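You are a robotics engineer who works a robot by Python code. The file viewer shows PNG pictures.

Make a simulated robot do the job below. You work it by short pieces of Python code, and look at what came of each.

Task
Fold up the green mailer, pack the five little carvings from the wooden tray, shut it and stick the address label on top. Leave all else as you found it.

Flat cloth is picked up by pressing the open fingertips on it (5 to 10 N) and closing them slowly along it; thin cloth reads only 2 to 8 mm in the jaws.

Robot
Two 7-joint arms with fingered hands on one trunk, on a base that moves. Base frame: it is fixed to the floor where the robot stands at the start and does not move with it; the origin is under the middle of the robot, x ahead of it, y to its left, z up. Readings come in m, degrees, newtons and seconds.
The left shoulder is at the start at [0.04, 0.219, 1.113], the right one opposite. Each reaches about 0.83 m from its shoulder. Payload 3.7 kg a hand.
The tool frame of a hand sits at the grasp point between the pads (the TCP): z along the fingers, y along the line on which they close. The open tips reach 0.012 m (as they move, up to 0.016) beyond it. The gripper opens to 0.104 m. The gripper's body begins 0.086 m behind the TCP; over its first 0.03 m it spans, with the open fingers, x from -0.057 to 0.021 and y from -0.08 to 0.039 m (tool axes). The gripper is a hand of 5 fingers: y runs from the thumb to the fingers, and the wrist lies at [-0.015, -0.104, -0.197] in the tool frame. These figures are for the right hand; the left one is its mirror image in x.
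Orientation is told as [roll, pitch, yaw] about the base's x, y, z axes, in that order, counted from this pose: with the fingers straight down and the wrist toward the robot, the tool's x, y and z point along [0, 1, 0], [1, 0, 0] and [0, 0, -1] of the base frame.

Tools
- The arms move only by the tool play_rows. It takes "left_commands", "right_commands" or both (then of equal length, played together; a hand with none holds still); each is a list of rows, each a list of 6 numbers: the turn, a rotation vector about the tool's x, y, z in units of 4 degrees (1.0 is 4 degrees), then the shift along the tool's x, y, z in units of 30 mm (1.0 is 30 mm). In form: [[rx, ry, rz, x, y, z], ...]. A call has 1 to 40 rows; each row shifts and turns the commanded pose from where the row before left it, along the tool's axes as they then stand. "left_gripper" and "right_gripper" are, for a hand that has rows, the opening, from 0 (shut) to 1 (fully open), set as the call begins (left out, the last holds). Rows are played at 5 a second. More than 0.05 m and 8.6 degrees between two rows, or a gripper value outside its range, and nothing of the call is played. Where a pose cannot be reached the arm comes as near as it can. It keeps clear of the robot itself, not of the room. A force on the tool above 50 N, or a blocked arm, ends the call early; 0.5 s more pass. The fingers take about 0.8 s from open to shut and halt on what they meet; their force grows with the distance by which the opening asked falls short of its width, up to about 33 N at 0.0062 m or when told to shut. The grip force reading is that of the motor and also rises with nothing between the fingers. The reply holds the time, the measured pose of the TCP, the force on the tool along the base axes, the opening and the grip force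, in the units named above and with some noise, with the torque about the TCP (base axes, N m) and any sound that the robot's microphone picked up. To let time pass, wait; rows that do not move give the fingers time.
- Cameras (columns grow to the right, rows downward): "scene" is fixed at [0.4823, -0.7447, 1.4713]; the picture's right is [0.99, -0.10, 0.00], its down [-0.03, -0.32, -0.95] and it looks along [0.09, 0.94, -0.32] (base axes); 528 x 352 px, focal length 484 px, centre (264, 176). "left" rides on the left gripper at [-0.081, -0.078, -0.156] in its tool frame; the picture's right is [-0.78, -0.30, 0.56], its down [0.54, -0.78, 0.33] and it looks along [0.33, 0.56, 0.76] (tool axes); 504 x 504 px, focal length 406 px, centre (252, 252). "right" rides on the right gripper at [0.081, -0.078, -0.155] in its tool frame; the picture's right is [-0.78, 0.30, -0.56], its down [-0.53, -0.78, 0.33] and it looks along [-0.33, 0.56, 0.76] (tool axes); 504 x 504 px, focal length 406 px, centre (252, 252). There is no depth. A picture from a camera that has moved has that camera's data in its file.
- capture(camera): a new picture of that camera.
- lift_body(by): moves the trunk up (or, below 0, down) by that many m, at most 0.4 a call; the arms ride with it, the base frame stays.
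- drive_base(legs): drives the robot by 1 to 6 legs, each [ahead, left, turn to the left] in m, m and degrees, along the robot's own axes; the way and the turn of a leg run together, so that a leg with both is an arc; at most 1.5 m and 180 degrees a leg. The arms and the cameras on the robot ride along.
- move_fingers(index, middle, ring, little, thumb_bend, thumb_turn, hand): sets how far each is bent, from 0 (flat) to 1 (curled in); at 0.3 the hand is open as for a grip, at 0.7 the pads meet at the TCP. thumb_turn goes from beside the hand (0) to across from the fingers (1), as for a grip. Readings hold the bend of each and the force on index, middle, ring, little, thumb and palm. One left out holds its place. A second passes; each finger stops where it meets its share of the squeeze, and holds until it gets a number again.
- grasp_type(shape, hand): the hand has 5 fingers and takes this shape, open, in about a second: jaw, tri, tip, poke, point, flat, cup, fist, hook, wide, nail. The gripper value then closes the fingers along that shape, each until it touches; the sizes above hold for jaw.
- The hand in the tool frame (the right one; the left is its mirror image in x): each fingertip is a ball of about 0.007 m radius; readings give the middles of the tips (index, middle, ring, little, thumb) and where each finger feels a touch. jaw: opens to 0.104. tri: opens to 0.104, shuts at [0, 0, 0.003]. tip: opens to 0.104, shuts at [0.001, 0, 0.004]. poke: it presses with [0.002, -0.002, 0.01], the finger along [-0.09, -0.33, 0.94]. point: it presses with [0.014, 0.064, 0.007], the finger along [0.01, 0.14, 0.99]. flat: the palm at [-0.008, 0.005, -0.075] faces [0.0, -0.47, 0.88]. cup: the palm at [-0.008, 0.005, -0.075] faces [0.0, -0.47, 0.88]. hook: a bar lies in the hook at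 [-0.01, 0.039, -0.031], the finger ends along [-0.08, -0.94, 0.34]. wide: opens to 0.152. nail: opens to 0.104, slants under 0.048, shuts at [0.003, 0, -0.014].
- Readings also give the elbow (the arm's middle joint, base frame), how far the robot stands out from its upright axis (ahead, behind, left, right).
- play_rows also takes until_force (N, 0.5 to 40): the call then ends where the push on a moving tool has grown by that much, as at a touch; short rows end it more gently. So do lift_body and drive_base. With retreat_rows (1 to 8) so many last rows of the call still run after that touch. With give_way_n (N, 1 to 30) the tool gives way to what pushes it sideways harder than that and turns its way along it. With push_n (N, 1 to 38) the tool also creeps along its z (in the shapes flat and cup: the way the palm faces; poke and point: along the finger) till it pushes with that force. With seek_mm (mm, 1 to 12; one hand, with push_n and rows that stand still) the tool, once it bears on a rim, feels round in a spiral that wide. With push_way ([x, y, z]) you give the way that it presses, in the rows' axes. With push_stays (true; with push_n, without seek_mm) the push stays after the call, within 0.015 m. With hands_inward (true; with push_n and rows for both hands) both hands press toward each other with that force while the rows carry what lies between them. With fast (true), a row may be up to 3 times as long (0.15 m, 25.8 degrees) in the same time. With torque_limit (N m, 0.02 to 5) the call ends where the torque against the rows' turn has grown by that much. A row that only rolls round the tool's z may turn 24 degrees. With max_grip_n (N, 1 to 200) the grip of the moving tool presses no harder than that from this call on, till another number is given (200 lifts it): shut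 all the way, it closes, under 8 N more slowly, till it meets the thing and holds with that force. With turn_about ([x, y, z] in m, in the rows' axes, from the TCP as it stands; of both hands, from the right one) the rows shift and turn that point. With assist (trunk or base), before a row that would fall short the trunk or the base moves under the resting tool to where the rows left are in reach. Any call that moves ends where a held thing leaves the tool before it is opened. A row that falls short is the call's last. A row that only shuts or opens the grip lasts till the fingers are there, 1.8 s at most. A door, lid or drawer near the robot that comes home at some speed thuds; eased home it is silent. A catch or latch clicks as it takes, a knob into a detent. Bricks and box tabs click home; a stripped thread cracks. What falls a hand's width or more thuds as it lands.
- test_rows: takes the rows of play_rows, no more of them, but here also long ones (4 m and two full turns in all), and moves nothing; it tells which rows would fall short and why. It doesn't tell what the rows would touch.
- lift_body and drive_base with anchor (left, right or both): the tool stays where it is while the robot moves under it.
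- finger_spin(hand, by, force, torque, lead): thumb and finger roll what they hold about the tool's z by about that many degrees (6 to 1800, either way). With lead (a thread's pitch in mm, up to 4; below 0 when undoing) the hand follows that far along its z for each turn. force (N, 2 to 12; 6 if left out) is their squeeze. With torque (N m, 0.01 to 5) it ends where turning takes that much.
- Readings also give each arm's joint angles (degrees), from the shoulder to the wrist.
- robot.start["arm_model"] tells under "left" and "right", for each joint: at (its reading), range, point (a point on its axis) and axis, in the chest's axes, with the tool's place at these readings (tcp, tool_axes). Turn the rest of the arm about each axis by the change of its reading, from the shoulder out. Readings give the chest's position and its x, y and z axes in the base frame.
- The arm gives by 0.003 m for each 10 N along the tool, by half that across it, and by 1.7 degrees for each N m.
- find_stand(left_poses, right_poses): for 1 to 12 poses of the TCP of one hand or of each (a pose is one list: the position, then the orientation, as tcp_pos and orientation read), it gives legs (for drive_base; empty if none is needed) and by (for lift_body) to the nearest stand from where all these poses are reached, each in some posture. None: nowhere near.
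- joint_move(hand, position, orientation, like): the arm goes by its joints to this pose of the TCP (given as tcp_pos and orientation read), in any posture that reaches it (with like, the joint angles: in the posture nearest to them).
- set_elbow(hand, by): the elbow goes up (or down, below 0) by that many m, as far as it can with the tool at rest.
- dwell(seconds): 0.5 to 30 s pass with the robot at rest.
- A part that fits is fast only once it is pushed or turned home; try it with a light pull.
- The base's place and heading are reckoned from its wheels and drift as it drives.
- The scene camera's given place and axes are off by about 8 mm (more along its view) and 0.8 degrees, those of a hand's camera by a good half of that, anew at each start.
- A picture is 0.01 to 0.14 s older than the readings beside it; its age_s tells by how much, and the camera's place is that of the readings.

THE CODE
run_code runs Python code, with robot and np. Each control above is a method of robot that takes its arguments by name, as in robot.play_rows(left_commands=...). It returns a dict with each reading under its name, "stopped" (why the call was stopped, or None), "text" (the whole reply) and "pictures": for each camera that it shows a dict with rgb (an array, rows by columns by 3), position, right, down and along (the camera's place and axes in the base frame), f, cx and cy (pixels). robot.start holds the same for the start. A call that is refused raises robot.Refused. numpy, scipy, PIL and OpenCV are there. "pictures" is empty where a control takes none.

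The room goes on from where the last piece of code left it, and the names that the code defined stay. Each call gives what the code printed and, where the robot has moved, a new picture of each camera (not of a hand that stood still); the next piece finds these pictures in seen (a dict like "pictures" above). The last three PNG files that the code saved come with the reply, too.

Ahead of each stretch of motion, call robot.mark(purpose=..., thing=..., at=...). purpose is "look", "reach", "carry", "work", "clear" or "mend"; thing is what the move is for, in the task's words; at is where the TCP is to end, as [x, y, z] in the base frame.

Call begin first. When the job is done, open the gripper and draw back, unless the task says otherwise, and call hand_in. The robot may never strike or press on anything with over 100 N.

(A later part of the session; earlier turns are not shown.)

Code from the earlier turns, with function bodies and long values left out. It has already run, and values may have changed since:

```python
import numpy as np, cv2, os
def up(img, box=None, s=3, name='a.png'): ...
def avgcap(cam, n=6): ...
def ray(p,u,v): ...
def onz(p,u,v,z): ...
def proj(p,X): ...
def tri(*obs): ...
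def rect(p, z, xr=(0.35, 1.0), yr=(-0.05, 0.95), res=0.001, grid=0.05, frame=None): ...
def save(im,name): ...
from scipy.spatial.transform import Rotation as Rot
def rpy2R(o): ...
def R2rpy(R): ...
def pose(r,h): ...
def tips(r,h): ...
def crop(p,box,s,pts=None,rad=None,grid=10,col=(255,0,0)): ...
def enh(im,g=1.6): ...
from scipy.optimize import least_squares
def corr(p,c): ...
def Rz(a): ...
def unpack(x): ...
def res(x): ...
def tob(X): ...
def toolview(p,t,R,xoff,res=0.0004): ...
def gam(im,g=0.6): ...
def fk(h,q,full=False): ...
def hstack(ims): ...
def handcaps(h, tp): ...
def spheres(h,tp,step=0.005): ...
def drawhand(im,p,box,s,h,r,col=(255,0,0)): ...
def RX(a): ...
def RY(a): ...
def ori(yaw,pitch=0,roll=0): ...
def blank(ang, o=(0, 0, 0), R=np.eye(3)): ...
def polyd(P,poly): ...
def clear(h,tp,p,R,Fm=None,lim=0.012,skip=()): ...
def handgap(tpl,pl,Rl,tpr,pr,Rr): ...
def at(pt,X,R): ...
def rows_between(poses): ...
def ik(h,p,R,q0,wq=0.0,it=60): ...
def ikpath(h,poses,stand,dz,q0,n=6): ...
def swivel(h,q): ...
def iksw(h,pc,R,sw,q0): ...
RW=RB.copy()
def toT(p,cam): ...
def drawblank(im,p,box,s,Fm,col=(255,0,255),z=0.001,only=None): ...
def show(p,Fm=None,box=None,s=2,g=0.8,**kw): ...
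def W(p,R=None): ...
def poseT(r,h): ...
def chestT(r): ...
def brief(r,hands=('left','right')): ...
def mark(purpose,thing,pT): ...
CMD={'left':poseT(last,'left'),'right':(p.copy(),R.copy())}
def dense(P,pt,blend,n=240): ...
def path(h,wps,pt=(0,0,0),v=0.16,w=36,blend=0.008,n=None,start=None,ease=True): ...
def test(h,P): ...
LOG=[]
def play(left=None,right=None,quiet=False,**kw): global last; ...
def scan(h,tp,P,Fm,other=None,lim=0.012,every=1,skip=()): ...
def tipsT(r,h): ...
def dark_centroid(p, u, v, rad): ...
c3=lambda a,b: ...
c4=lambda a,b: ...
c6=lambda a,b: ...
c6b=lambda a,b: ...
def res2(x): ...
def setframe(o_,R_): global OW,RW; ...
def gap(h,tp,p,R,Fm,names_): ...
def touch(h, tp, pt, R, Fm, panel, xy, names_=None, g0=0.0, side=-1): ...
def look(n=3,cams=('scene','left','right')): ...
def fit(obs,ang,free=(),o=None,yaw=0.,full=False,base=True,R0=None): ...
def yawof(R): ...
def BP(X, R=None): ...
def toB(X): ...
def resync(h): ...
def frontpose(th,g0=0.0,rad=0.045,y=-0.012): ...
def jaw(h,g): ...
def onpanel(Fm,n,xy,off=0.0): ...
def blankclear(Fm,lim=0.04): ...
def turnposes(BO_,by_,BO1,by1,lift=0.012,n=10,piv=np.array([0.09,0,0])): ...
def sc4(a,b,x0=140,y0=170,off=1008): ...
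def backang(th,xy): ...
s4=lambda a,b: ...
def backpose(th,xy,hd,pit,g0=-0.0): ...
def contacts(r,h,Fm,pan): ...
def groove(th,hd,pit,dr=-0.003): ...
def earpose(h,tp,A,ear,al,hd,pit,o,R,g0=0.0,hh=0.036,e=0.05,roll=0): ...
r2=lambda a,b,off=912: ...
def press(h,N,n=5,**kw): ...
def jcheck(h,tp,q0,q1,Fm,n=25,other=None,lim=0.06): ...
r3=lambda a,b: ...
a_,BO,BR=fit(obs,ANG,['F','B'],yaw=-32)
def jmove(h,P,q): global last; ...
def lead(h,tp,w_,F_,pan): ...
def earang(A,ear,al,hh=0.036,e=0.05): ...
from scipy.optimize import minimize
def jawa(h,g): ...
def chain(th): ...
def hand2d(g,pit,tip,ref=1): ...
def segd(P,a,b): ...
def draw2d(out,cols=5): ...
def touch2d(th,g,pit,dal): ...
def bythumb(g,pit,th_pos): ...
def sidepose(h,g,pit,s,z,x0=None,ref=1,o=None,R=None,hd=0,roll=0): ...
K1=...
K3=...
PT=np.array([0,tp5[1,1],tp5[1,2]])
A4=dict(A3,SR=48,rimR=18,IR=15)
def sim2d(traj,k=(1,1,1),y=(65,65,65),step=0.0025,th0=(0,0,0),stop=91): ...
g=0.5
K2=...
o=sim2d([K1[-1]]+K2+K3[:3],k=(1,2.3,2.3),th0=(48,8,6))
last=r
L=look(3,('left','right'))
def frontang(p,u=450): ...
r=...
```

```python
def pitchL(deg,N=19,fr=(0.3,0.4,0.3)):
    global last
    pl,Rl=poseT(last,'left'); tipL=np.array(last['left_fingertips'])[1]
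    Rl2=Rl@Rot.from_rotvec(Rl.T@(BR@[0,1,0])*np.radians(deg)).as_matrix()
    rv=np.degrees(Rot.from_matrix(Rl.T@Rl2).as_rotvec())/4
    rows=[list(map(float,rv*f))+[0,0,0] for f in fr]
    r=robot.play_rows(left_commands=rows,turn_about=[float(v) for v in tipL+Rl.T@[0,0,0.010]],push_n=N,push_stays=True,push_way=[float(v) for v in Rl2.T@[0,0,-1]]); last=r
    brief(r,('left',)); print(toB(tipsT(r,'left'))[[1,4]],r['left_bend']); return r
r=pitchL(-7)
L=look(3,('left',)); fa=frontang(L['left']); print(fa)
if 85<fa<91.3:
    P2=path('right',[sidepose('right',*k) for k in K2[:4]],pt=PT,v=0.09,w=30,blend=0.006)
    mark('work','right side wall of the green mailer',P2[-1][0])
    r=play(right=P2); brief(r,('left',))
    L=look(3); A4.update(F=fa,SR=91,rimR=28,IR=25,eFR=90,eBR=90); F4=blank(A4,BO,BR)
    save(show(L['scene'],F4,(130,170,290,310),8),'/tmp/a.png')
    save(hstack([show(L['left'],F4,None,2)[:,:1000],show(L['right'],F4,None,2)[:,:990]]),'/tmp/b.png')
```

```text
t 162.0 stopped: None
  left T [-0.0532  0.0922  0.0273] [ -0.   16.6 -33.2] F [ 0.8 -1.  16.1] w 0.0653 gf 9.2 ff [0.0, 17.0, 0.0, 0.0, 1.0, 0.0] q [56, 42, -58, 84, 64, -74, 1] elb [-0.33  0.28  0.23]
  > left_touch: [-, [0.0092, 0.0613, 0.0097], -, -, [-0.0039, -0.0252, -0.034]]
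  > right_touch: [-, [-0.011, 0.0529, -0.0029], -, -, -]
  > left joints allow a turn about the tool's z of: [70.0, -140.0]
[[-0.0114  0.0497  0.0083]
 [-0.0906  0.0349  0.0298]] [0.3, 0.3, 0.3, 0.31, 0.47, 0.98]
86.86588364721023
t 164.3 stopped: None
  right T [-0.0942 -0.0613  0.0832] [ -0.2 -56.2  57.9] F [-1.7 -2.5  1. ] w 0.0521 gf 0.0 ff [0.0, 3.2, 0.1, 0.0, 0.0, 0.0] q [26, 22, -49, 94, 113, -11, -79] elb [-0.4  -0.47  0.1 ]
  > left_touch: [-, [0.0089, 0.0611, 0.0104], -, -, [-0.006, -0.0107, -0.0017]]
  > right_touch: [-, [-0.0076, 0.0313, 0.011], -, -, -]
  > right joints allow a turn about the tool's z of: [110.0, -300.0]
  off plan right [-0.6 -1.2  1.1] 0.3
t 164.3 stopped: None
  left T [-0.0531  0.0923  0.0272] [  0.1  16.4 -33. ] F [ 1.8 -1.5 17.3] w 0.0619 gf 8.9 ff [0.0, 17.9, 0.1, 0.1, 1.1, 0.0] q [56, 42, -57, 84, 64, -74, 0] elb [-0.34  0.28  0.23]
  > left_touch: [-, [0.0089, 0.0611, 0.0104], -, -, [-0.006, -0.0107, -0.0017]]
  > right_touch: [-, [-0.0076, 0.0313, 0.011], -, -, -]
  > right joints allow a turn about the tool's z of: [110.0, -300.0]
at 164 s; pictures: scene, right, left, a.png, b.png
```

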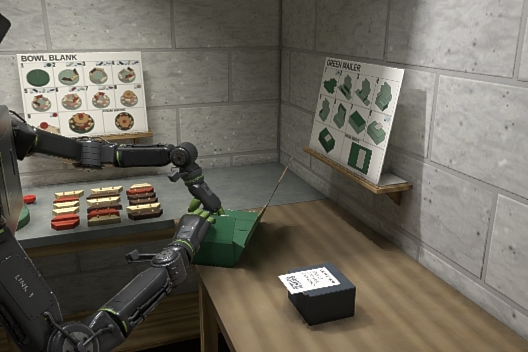

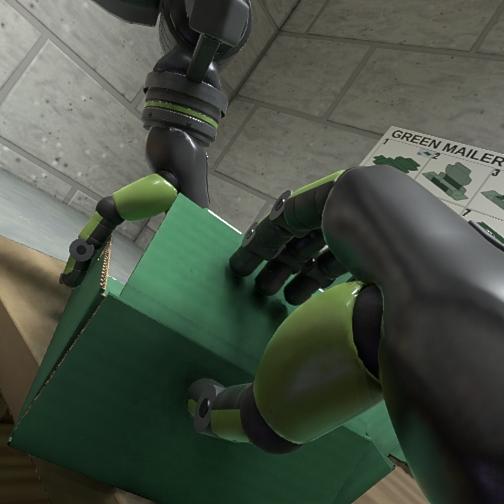

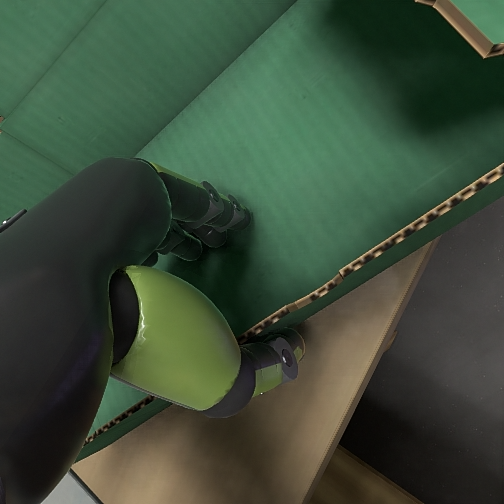

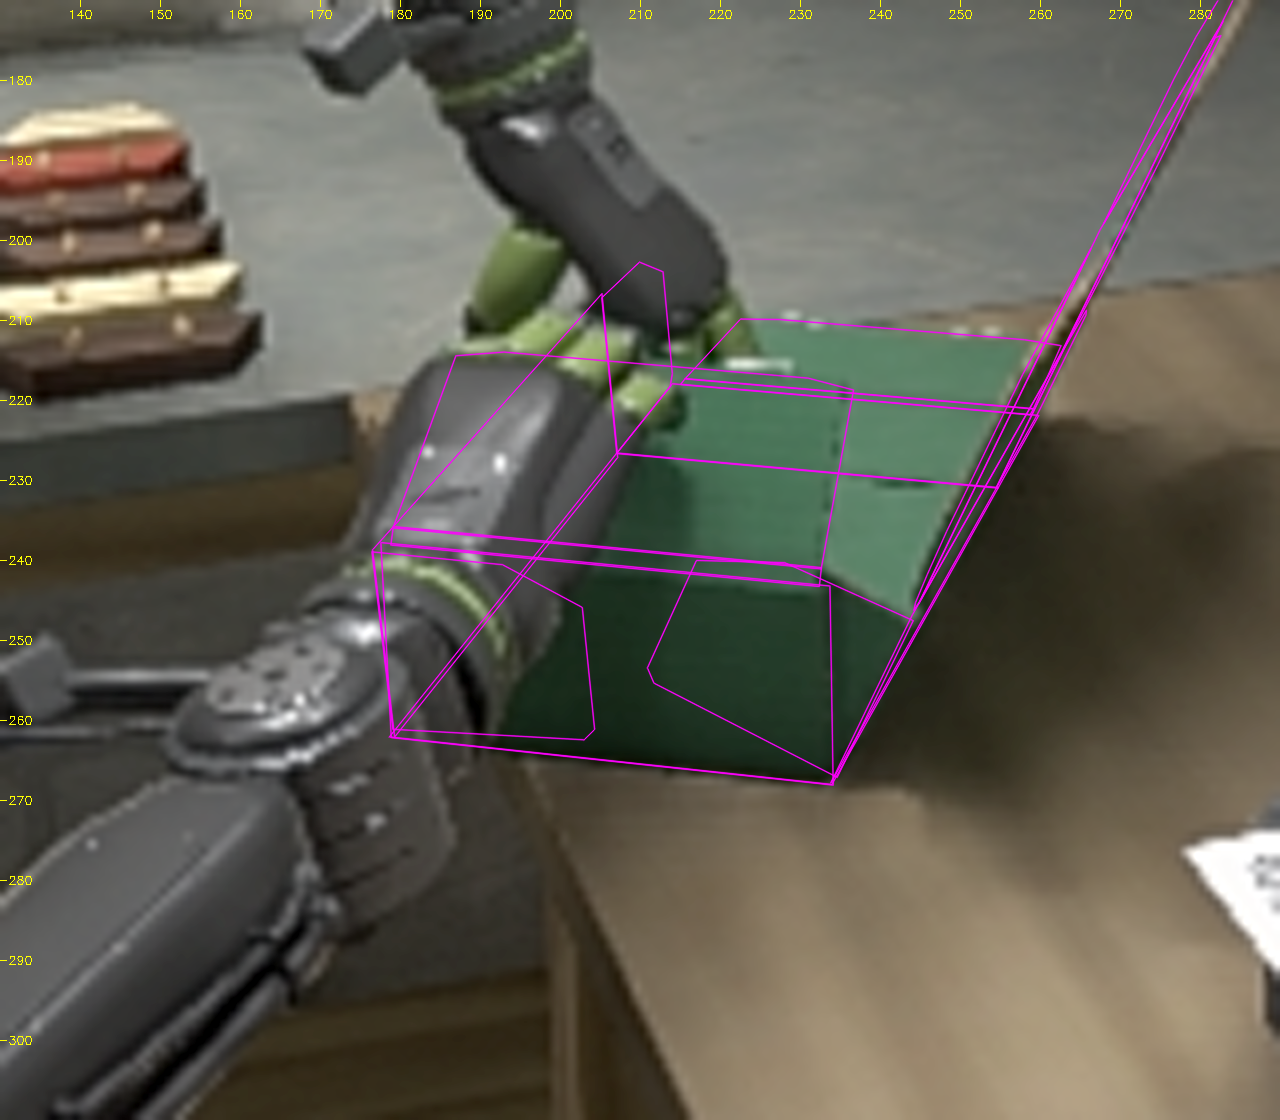

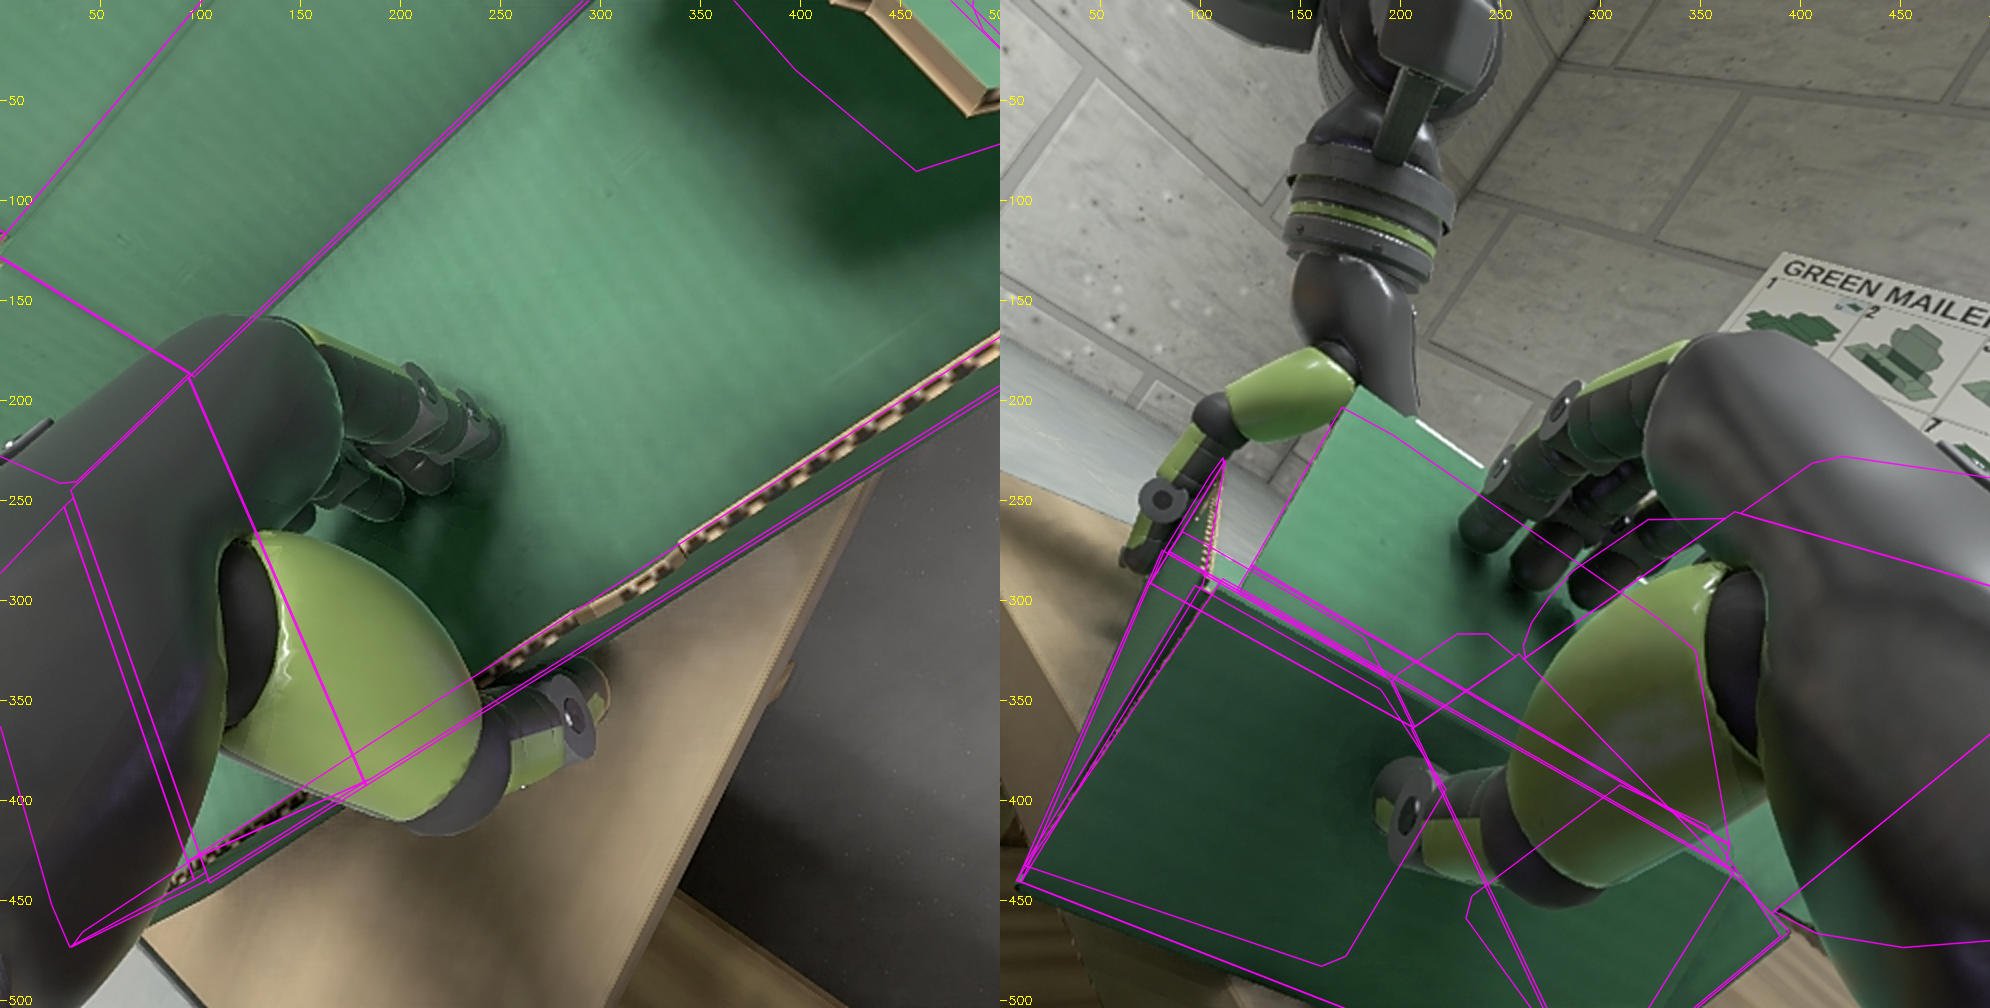

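```python
P3=path('right',[sidepose('right',*k) for k in K2[4:]],pt=PT,v=0.05,w=22,blend=0.004)
print(len(P3),test('right',P3))
mark('work','right side wall of the green mailer',P3[-1][0])
r=play(right=P3,until_force=12); brief(r,('left',))
L=look(3); A4.update(SR=91,rimR=58,IR=54); F4=blank(A4,BO,BR)
save(show(L['scene'],F4,(150,140,310,290),8),'/tmp/a.png')
save(hstack([show(L['left'],F4,None,2)[:,:1000],show(L['right'],None,None,2)[:,:990]]),'/tmp/b.png')
```

```text
13 every row is in reach
t 166.9 stopped: stopped in row 11 (right hand): the force on the tool changed by as much as was asked; the commanded pose now lies on the row's line, as far along as the tool got
  right T [-0.0827 -0.0474  0.074 ] [ -0.6 -25.3  58.1] F [-2.1 -0.6  5.1] w 0.0506 gf 0.0 ff [0.0, 5.3, 0.0, 0.0, 0.7, 0.1] q [96, 17, -126, 96, 164, 18, -62] elb [-0.24 -0.44  0.38]
  > left_touch: [-, [0.0093, 0.0621, 0.0095], -, -, [-0.0036, -0.0249, -0.0354]]
  > right_touch: [-, [-0.0092, 0.0302, 0.0116], -, -, [0.0001, -0.027, 0.0058]]
  > right joints allow a turn about the tool's z of: [10.0, -170.0]
  > stopped in row 11 (right hand): the force on the tool changed by as much as was asked; the commanded pose now lies on the row's line, as far along as the tool got
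  off plan right [ 2.6 -0.4 14.4] 9.3
t 166.9 stopped: stopped in row 11 (right hand): the force on the tool changed by as much as was asked; the commanded pose now lies on the row's line, as far along as the tool got
  left T [-0.0532  0.0926  0.0269] [  0.1  16.2 -33.3] F [ 0.6 -0.  17.4] w 0.0624 gf 10.0 ff [0.1, 18.4, 0.0, 0.0, 1.8, 0.0] q [56, 42, -57, 84, 64, -75, 1] elb [-0.34  0.28  0.23]
  > left_touch: [-, [0.0093, 0.0621, 0.0095], -, -, [-0.0036, -0.0249, -0.0354]]
  > right_touch: [-, [-0.0092, 0.0302, 0.0116], -, -, [0.0001, -0.027, 0.0058]]
  > right joints allow a turn about the tool's z of: [10.0, -170.0]
  > stopped in row 11 (right hand): the force on the tool changed by as much as was asked; the commanded pose now lies on the row's line, as far along as the tool got
at 167 s; pictures: scene, right, a.png, b.png
```

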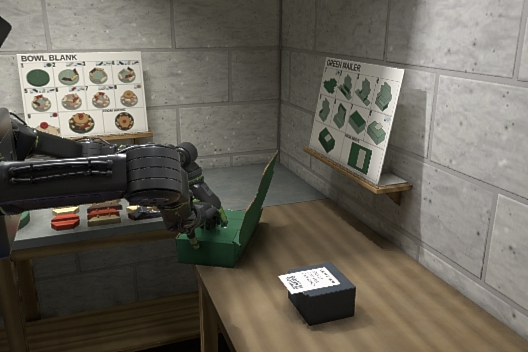

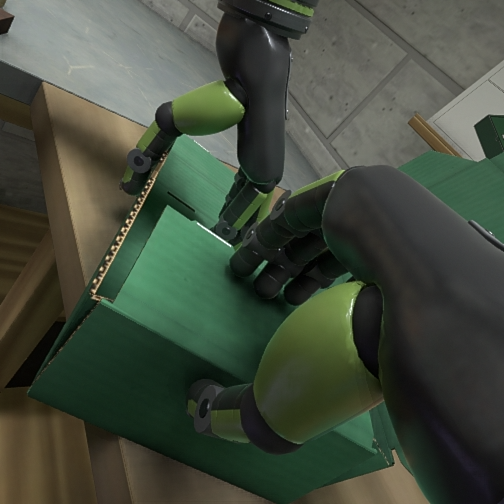

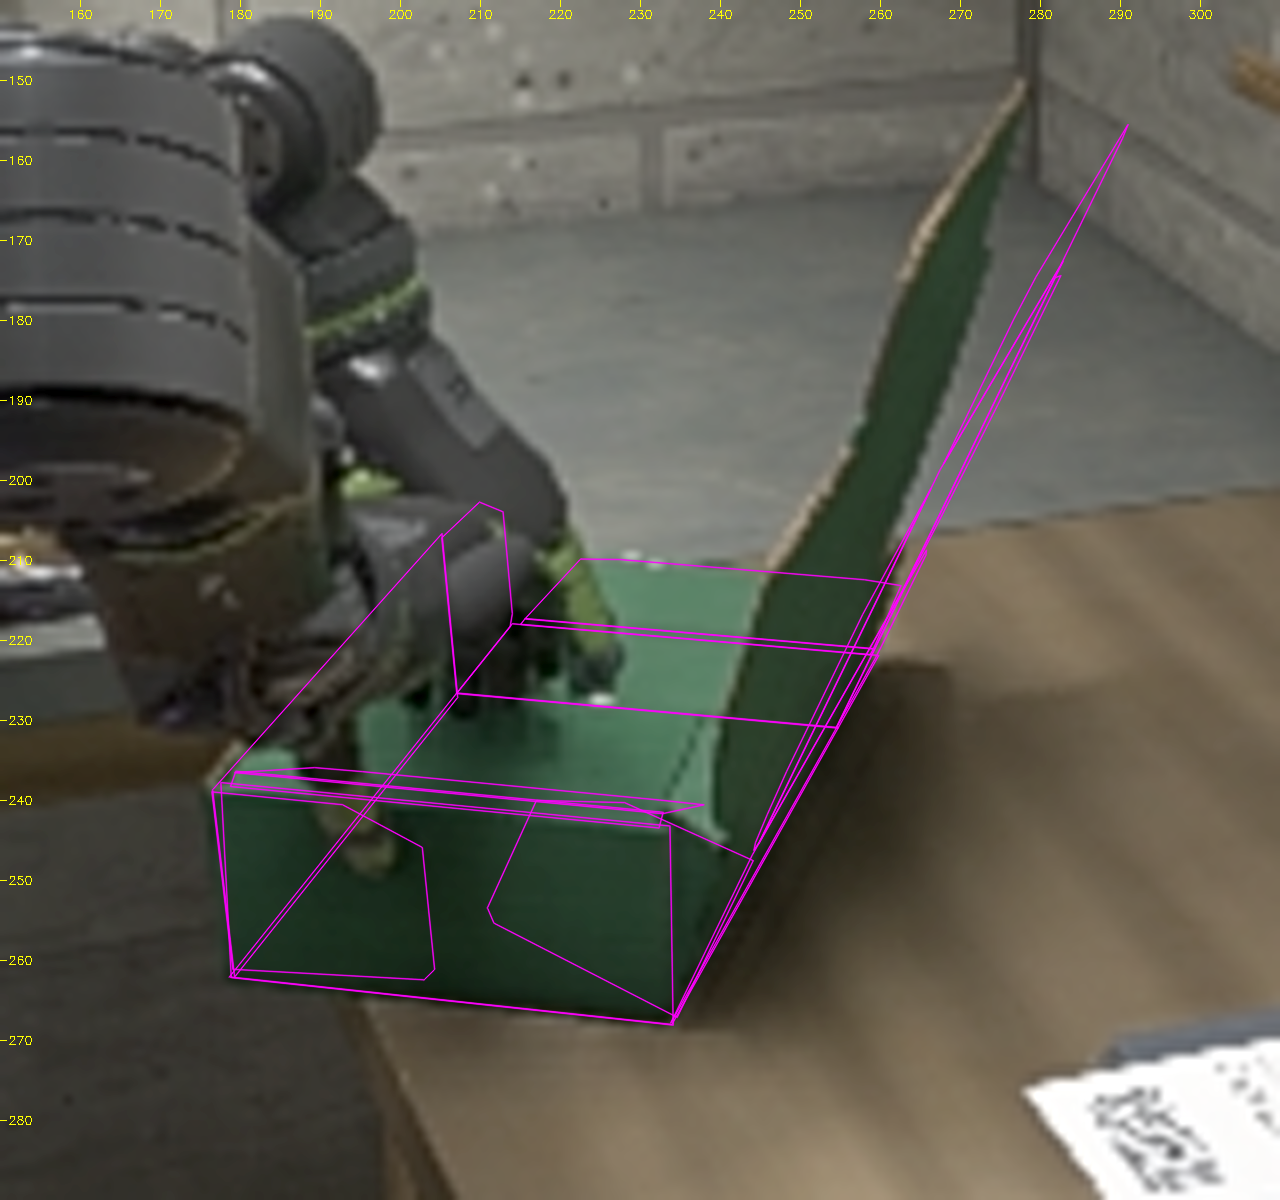

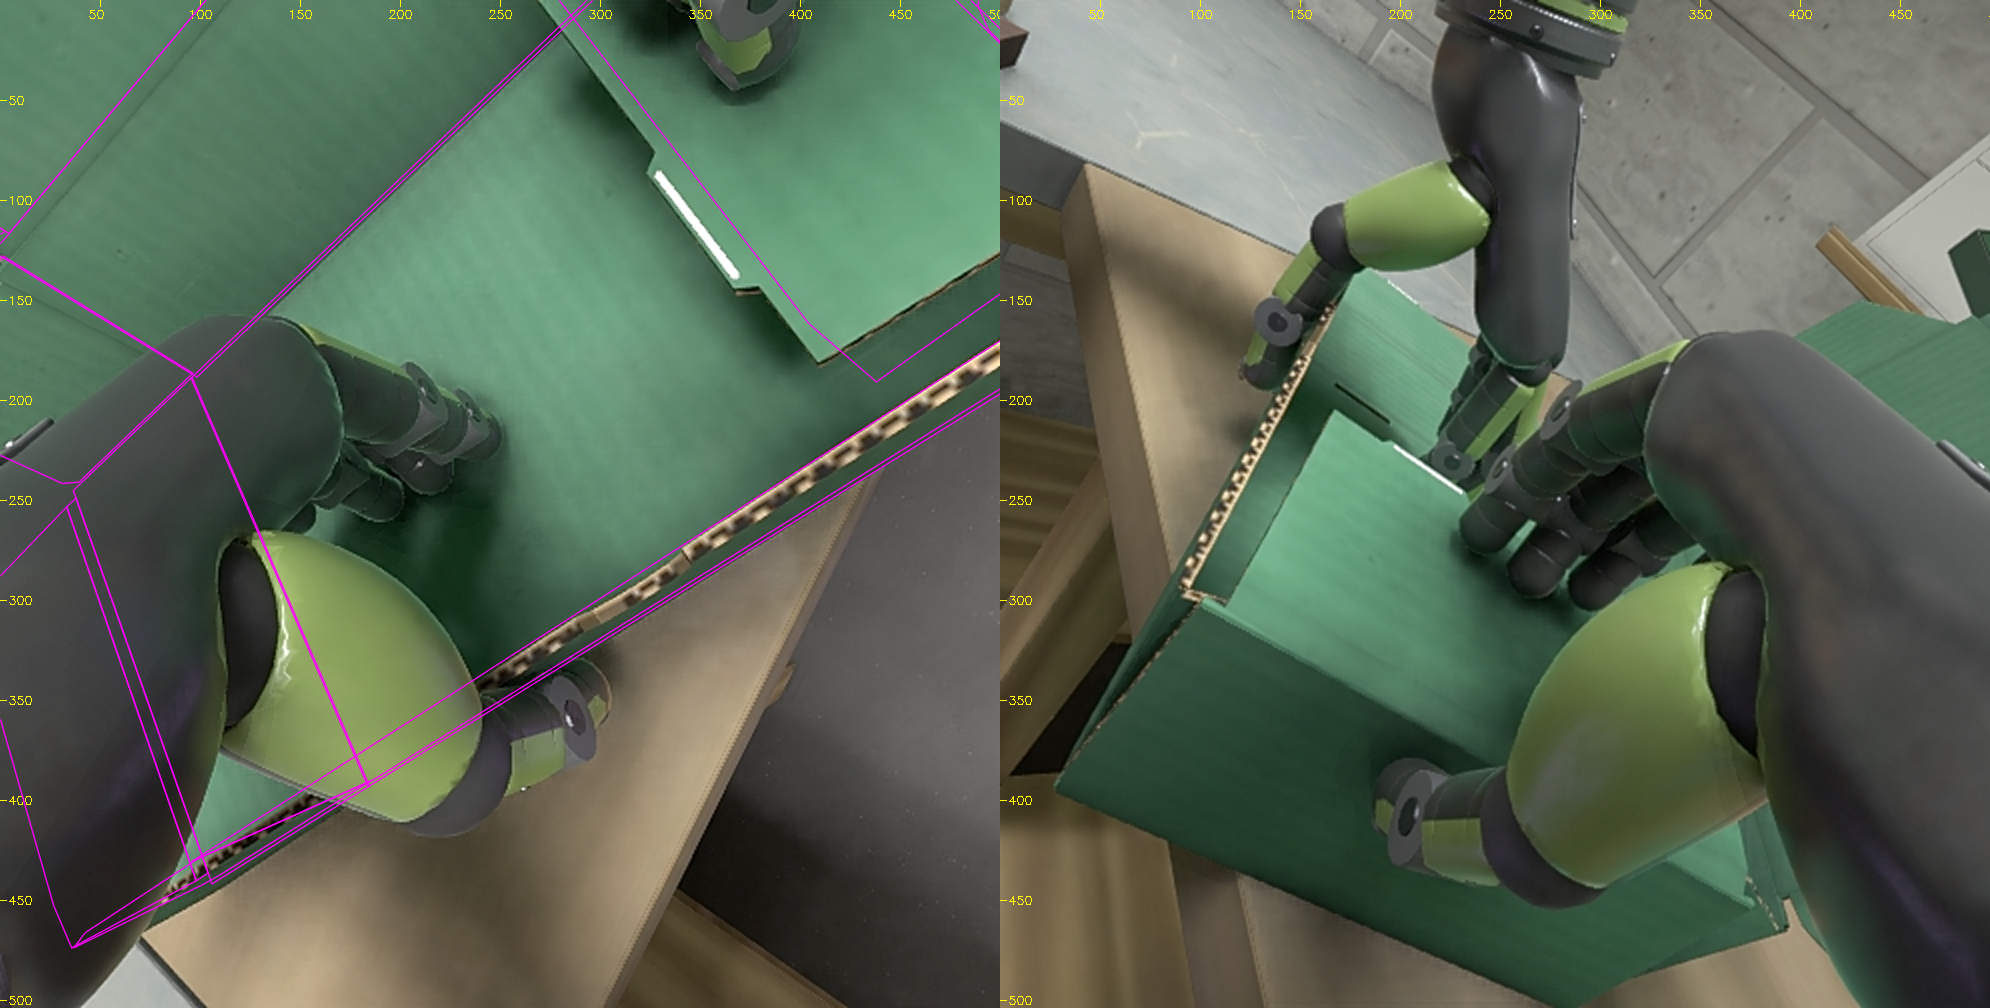

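```python
cp,cR=chestT(last); q0=np.array(last['right_joint angles']); print(q0,'swivel',swivel('right',q0)); print(toB(tipsT(last,'right'))+[0,0.117,0])
def ik6(h,p,R,q0,q5):
    pc=cR.T@(p-cp); Rc=cR.T@R
    def f(x):
        q=np.r_[x[:4],q5,x[4:]]; X,T_=fk(h,q); return np.r_[(X-pc)*100,Rot.from_matrix(Rc@T_.T).as_rotvec()*30,(q-q0)*1e-3]
    s=least_squares(f,np.r_[q0[:4],q0[5:]],max_nfev=80); return np.r_[s.x[:4],q5,s.x[4:]],s.cost
for pit1,hd1 in ((-16,0),(-16,10),(-16,18),(-16,26),(-22,22),(-10,18)):
    q=q0.copy(); out=[]
    for s in np.linspace(0,1,7):
        pit=-25.3+(pit1+25.3)*s; hd=hd1*s
        p,R=sidepose('right',0.5,pit,-0.0085,0.046,ref=4,hd=hd); q,c=ik6('right',p,R,q,162)
        out.append('(sw%.0f q6 %.0f q3 %.0f c%.2f)'%(swivel('right',q),q[5],q[2],c))
    print(pit1,hd1,' '.join(out))
p,R=poseT(last,'right')
for sw in range(140,10,-15):
    q,c,m=iksw('right',cR.T@(p-cp),cR.T@R,sw,q0); print(sw,np.round(q))
```

```text
[  96.1   16.8 -126.5   96.5  163.8   18.   -61.6] swivel 119.67383489522248
[[-0.0256  0.0536  0.0848]
 [-0.0087  0.052   0.0837]
 [ 0.0076  0.0535  0.0892]
 [ 0.0234  0.0488  0.1019]
 [-0.0195 -0.0075  0.0568]]
-16 0 (sw119 q6 18 q3 -127 c0.00) (sw123 q6 18 q3 -129 c0.00) (sw126 q6 17 q3 -132 c0.00) (sw129 q6 17 q3 -134 c0.00) (sw132 q6 16 q3 -136 c0.00) (sw135 q6 15 q3 -138 c0.00) (sw138 q6 13 q3 -139 c0.00)
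-16 10 (sw119 q6 18 q3 -127 c0.00) (sw121 q6 15 q3 -128 c0.00) (sw122 q6 13 q3 -128 c0.00) (sw123 q6 10 q3 -129 c0.00) (sw125 q6 7 q3 -130 c0.00) (sw126 q6 4 q3 -130 c0.00) (sw127 q6 1 q3 -131 c0.00)
-16 18 (sw119 q6 18 q3 -127 c0.00) (sw119 q6 13 q3 -126 c0.00) (sw120 q6 9 q3 -126 c0.00) (sw120 q6 4 q3 -126 c0.00) (sw120 q6 -0 q3 -126 c0.00) (sw121 q6 -5 q3 -126 c0.00) (sw121 q6 -9 q3 -126 c0.00)
-16 26 (sw119 q6 18 q3 -127 c0.00) (sw118 q6 11 q3 -125 c0.00) (sw118 q6 5 q3 -124 c0.00) (sw117 q6 -1 q3 -123 c0.00) (sw117 q6 -8 q3 -123 c0.00) (sw117 q6 -14 q3 -122 c0.00) (sw117 q6 -19 q3 -122 c0.00)
-22 22 (sw119 q6 18 q3 -127 c0.00) (sw117 q6 13 q3 -124 c0.00) (sw115 q6 7 q3 -122 c0.00) (sw113 q6 2 q3 -120 c0.00) (sw112 q6 -4 q3 -119 c0.00) (sw111 q6 -9 q3 -118 c0.00) (sw111 q6 -14 q3 -117 c0.00)
-10 18 (sw119 q6 18 q3 -127 c0.00) (sw122 q6 13 q3 -128 c0.00) (sw123 q6 8 q3 -129 c0.00) (sw125 q6 3 q3 -130 c0.00) (sw126 q6 -2 q3 -130 c0.00) (sw128 q6 -7 q3 -131 c0.00) (sw129 q6 -11 q3 -131 c0.00)
140 [ 106.    6. -143.   96.  -38.  -26.  156.]
125 [  99.   14. -131.   96.  -24.  -19.  130.]
110 [  90.   20. -118.   96.    1.  -17.   94.]
95 [  79.   24. -103.   96.   26.  -20.   58.]
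80 [ 67.  25. -88.  96.  39. -26.  33.]
65 [ 56.  23. -73.  96.  44. -34.  16.]
50 [ 45.  19. -58.  96.  45. -42.   3.]
35 [ 36.  12. -46.  96.  44. -50.  -9.]
20 [ 29.   4. -34.  96.  40. -58. -19.]
at 167 s; pictures: none, as the robot has not moved
```

```python
def side_state(r,h='right',o=None,R=None):
    o=BO if o is None else o; R=BR if R is None else R; sg=1 if h=='right' else -1
    X=(tipsT(r,h)-o-[0,0,0.001])@R; X[:,1]=0.117+sg*X[:,1]
    print('   tips s,z',np.round(X[:,1:]*1000).astype(int).tolist(),'F blank',np.round((RW.T@np.array(r[h+'_force']))@R,1),'heard' if 'click' in r['text'] else '')
PA=path('right',[sidepose('right',0.5,-23,-0.011,0.040,ref=4)],v=0.03,w=10)
print(test('right',PA))
mark('work','right side wall of the green mailer',sidepose('right',0.07,-22,-0.0085,0.028,ref=4)[0])
r=play(right=PA); side_state(r)
if not r['stopped'] and max(r['right_finger forces'])<14:
    tgt=sidepose('right',0.3,-22,-0.011,0.032,ref=4); mid=(tgt[0]+[0,0,0.004],tgt[1])
    r=play(right=[CMD['right'],mid,tgt],right_gripper=0.3); side_state(r)
L=look(3)
save(show(L['scene'],None,(150,140,310,290),8),'/tmp/a.png')
save(hstack([show(L['left'],None,None,2)[:,:1000],show(L['right'],None,None,2)[:,:990]]),'/tmp/b.png')
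```

```text
every row is in reach
t 168.4 stopped: None
  right T [-0.0845 -0.0511  0.0653] [ -0.3 -23.8  57.5] F [-0.2 -1.9 13.2] w 0.0537 gf 0.1 ff [0.6, 12.1, 0.0, 0.0, 0.0, 0.0] q [98, 14, -131, 96, 158, 19, -52] elb [-0.24 -0.42  0.39]
  > left_touch: [-, [0.0089, 0.0618, 0.01], -, -, [-0.0044, -0.0249, -0.036]]
  > right_touch: [[0.0062, 0.0312, 0.0093], [-0.0109, 0.0361, 0.0124], -, -, -]
  > right joints allow a turn about the tool's z of: [10.0, -170.0]
  off plan right [ 2.8 -1.1  6.1] 1.0
   tips s,z [[51, 75], [53, 77], [49, 80], [45, 92], [-12, 49]] F blank [ 0.9 -1.7 13.2] 
t 169.4 stopped: None
  right T [-0.0877 -0.0546  0.0623] [ -1.3 -24.8  57.8] F [ 2.3  3.4 26. ] w 0.0533 gf 5.0 ff [5.6, 6.8, 13.5, 0.0, 0.0, 0.0] q [97, 15, -131, 97, 156, 21, -52] elb [-0.24 -0.43  0.39]
  > left_touch: [-, [0.009, 0.0615, 0.0096], -, -, [-0.0056, -0.0114, -0.0003]]
  > right_touch: [[0.008, 0.0383, 0.0105], [-0.0088, 0.0414, 0.0133], [-0.0311, 0.0338, 0.0086], -, -]
  > right joints allow a turn about the tool's z of: [10.0, -170.0]
  off plan right [ 4.4  3.2 15.9] 3.1
   tips s,z [[49, 74], [53, 76], [43, 76], [35, 87], [-10, 48]] F blank [ 0.1  4.1 26. ]
at 170 s; pictures: scene, right, a.png, b.png
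```

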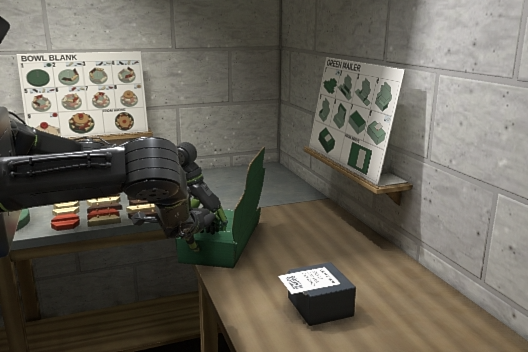

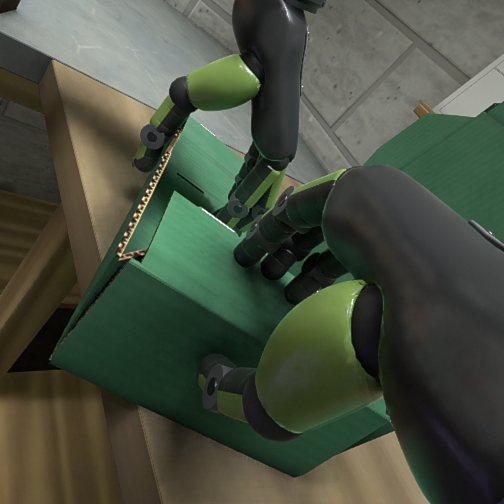

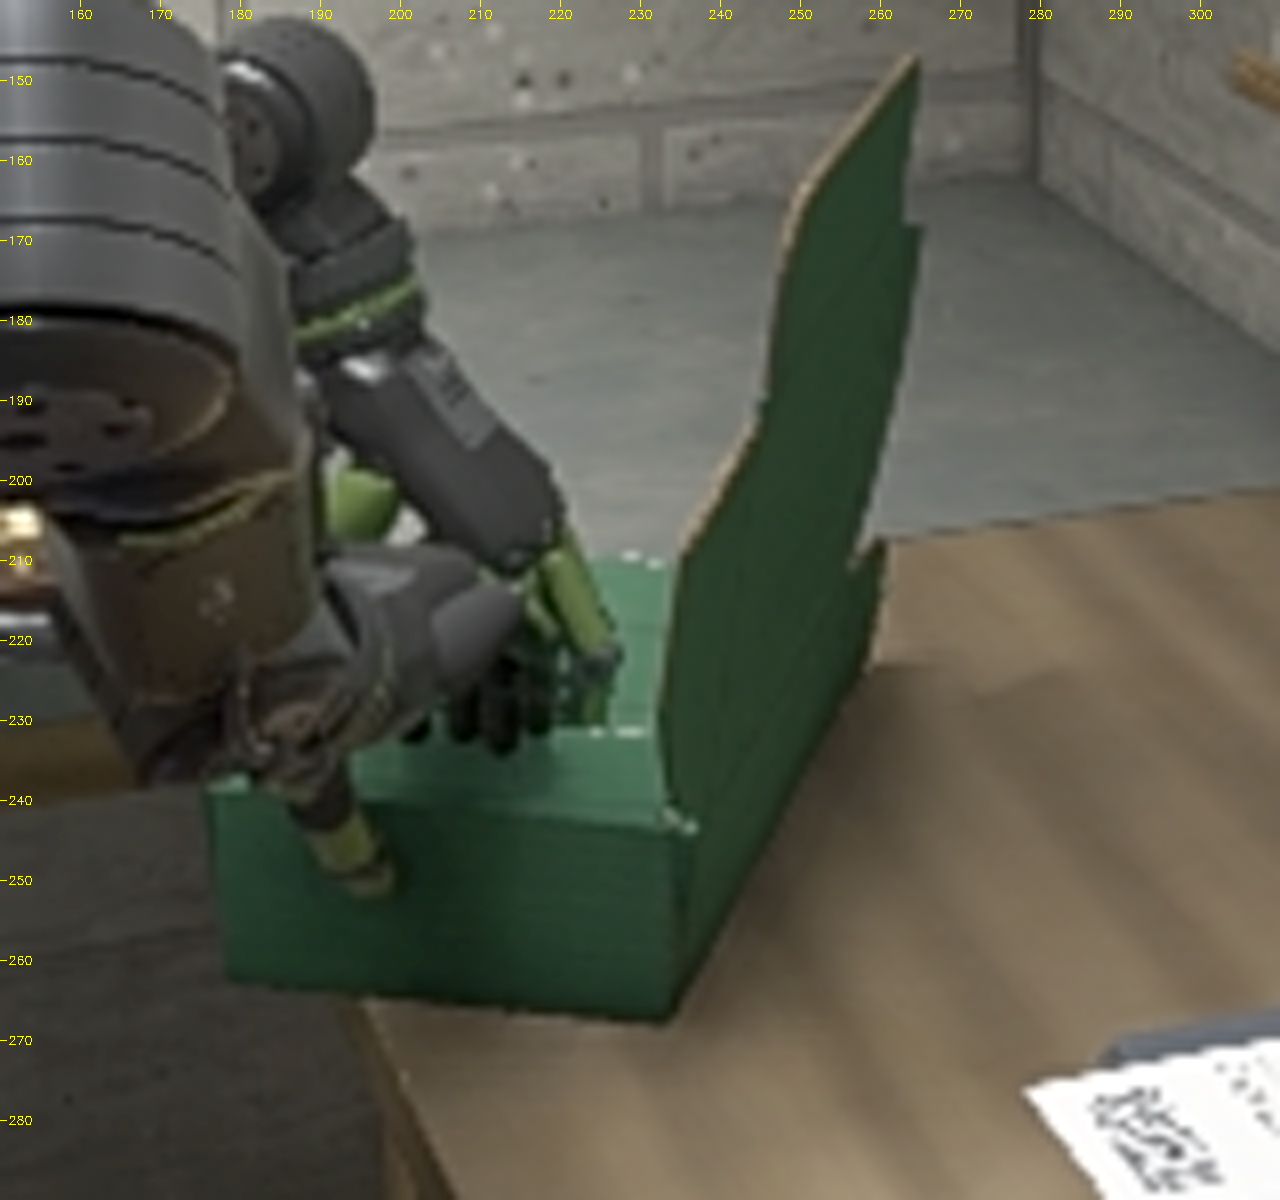

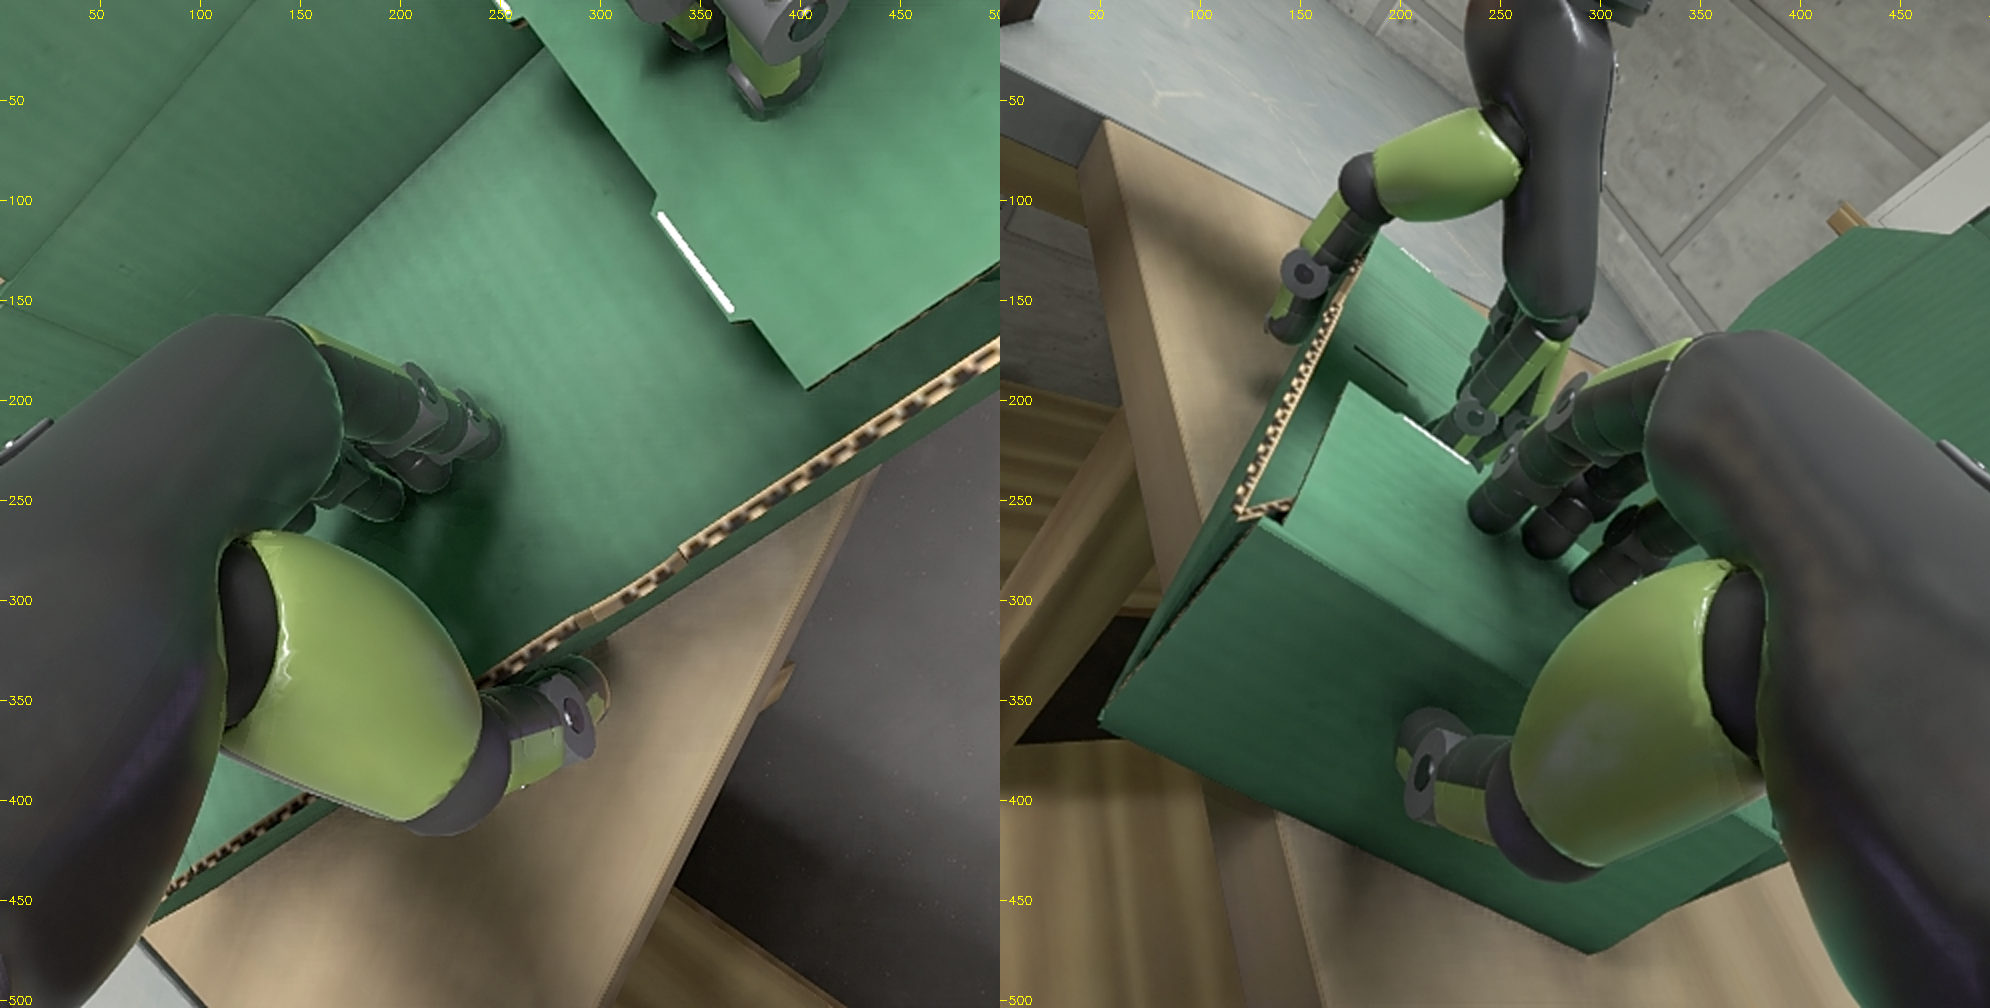

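```python
L=look(6)
obs=[(L['left'],'IR',(-0.0692,-0.26,-0.001),(403,194.5)),(L['right'],'IR',(-0.0692,-0.26,-0.001),(174,191)),(L['right'],'SR',(-0.076,-0.1875,-0.001),(129.5,258.5)),(L['right'],'F',(-0.144,-0.1155,0),(118.5,257)),(L['scene'],'T',(0.353,-0.088,0),(264,147))]
a,_,_=fit(obs,dict(A4,rimR=50,IR=48,B=85),free=('SR','rimR','IR','F','B'),yaw=-32.04,base=False)
a.update(eFR=120,eBR=105); F4=blank(a,BO,BR)
print(chain(np.array([a['SR'],a['rimR'],a['IR']]))[0])
save(hstack([show(L['right'],None,(95,215,195,315),10),show(L['right'],F4,(95,215,194,315),10)]),'/tmp/a.png')
save(hstack([show(L['scene'],None,(215,220,255,270),20),show(L['scene'],F4,(215,220,255,270),20)]),'/tmp/b.png')
```

```text
fit o [-0.016   0.0225 -0.001 ] rpy [  0.   0. -32.] {'SR': 93.4, 'rimR': 91.2, 'IR': 0.9, 'F': 86.2, 'B': 77.6} res [ 0.8 -0.4  1.   0.6  3.5 -0.6 -0.7  1.2 -5.5 19.6]
[[ 0.     -0.001 ]
 [ 0.0042  0.0694]
 [ 0.0101  0.0689]
 [ 0.0763  0.0625]]
at 170 s; pictures: a.png, b.png
```

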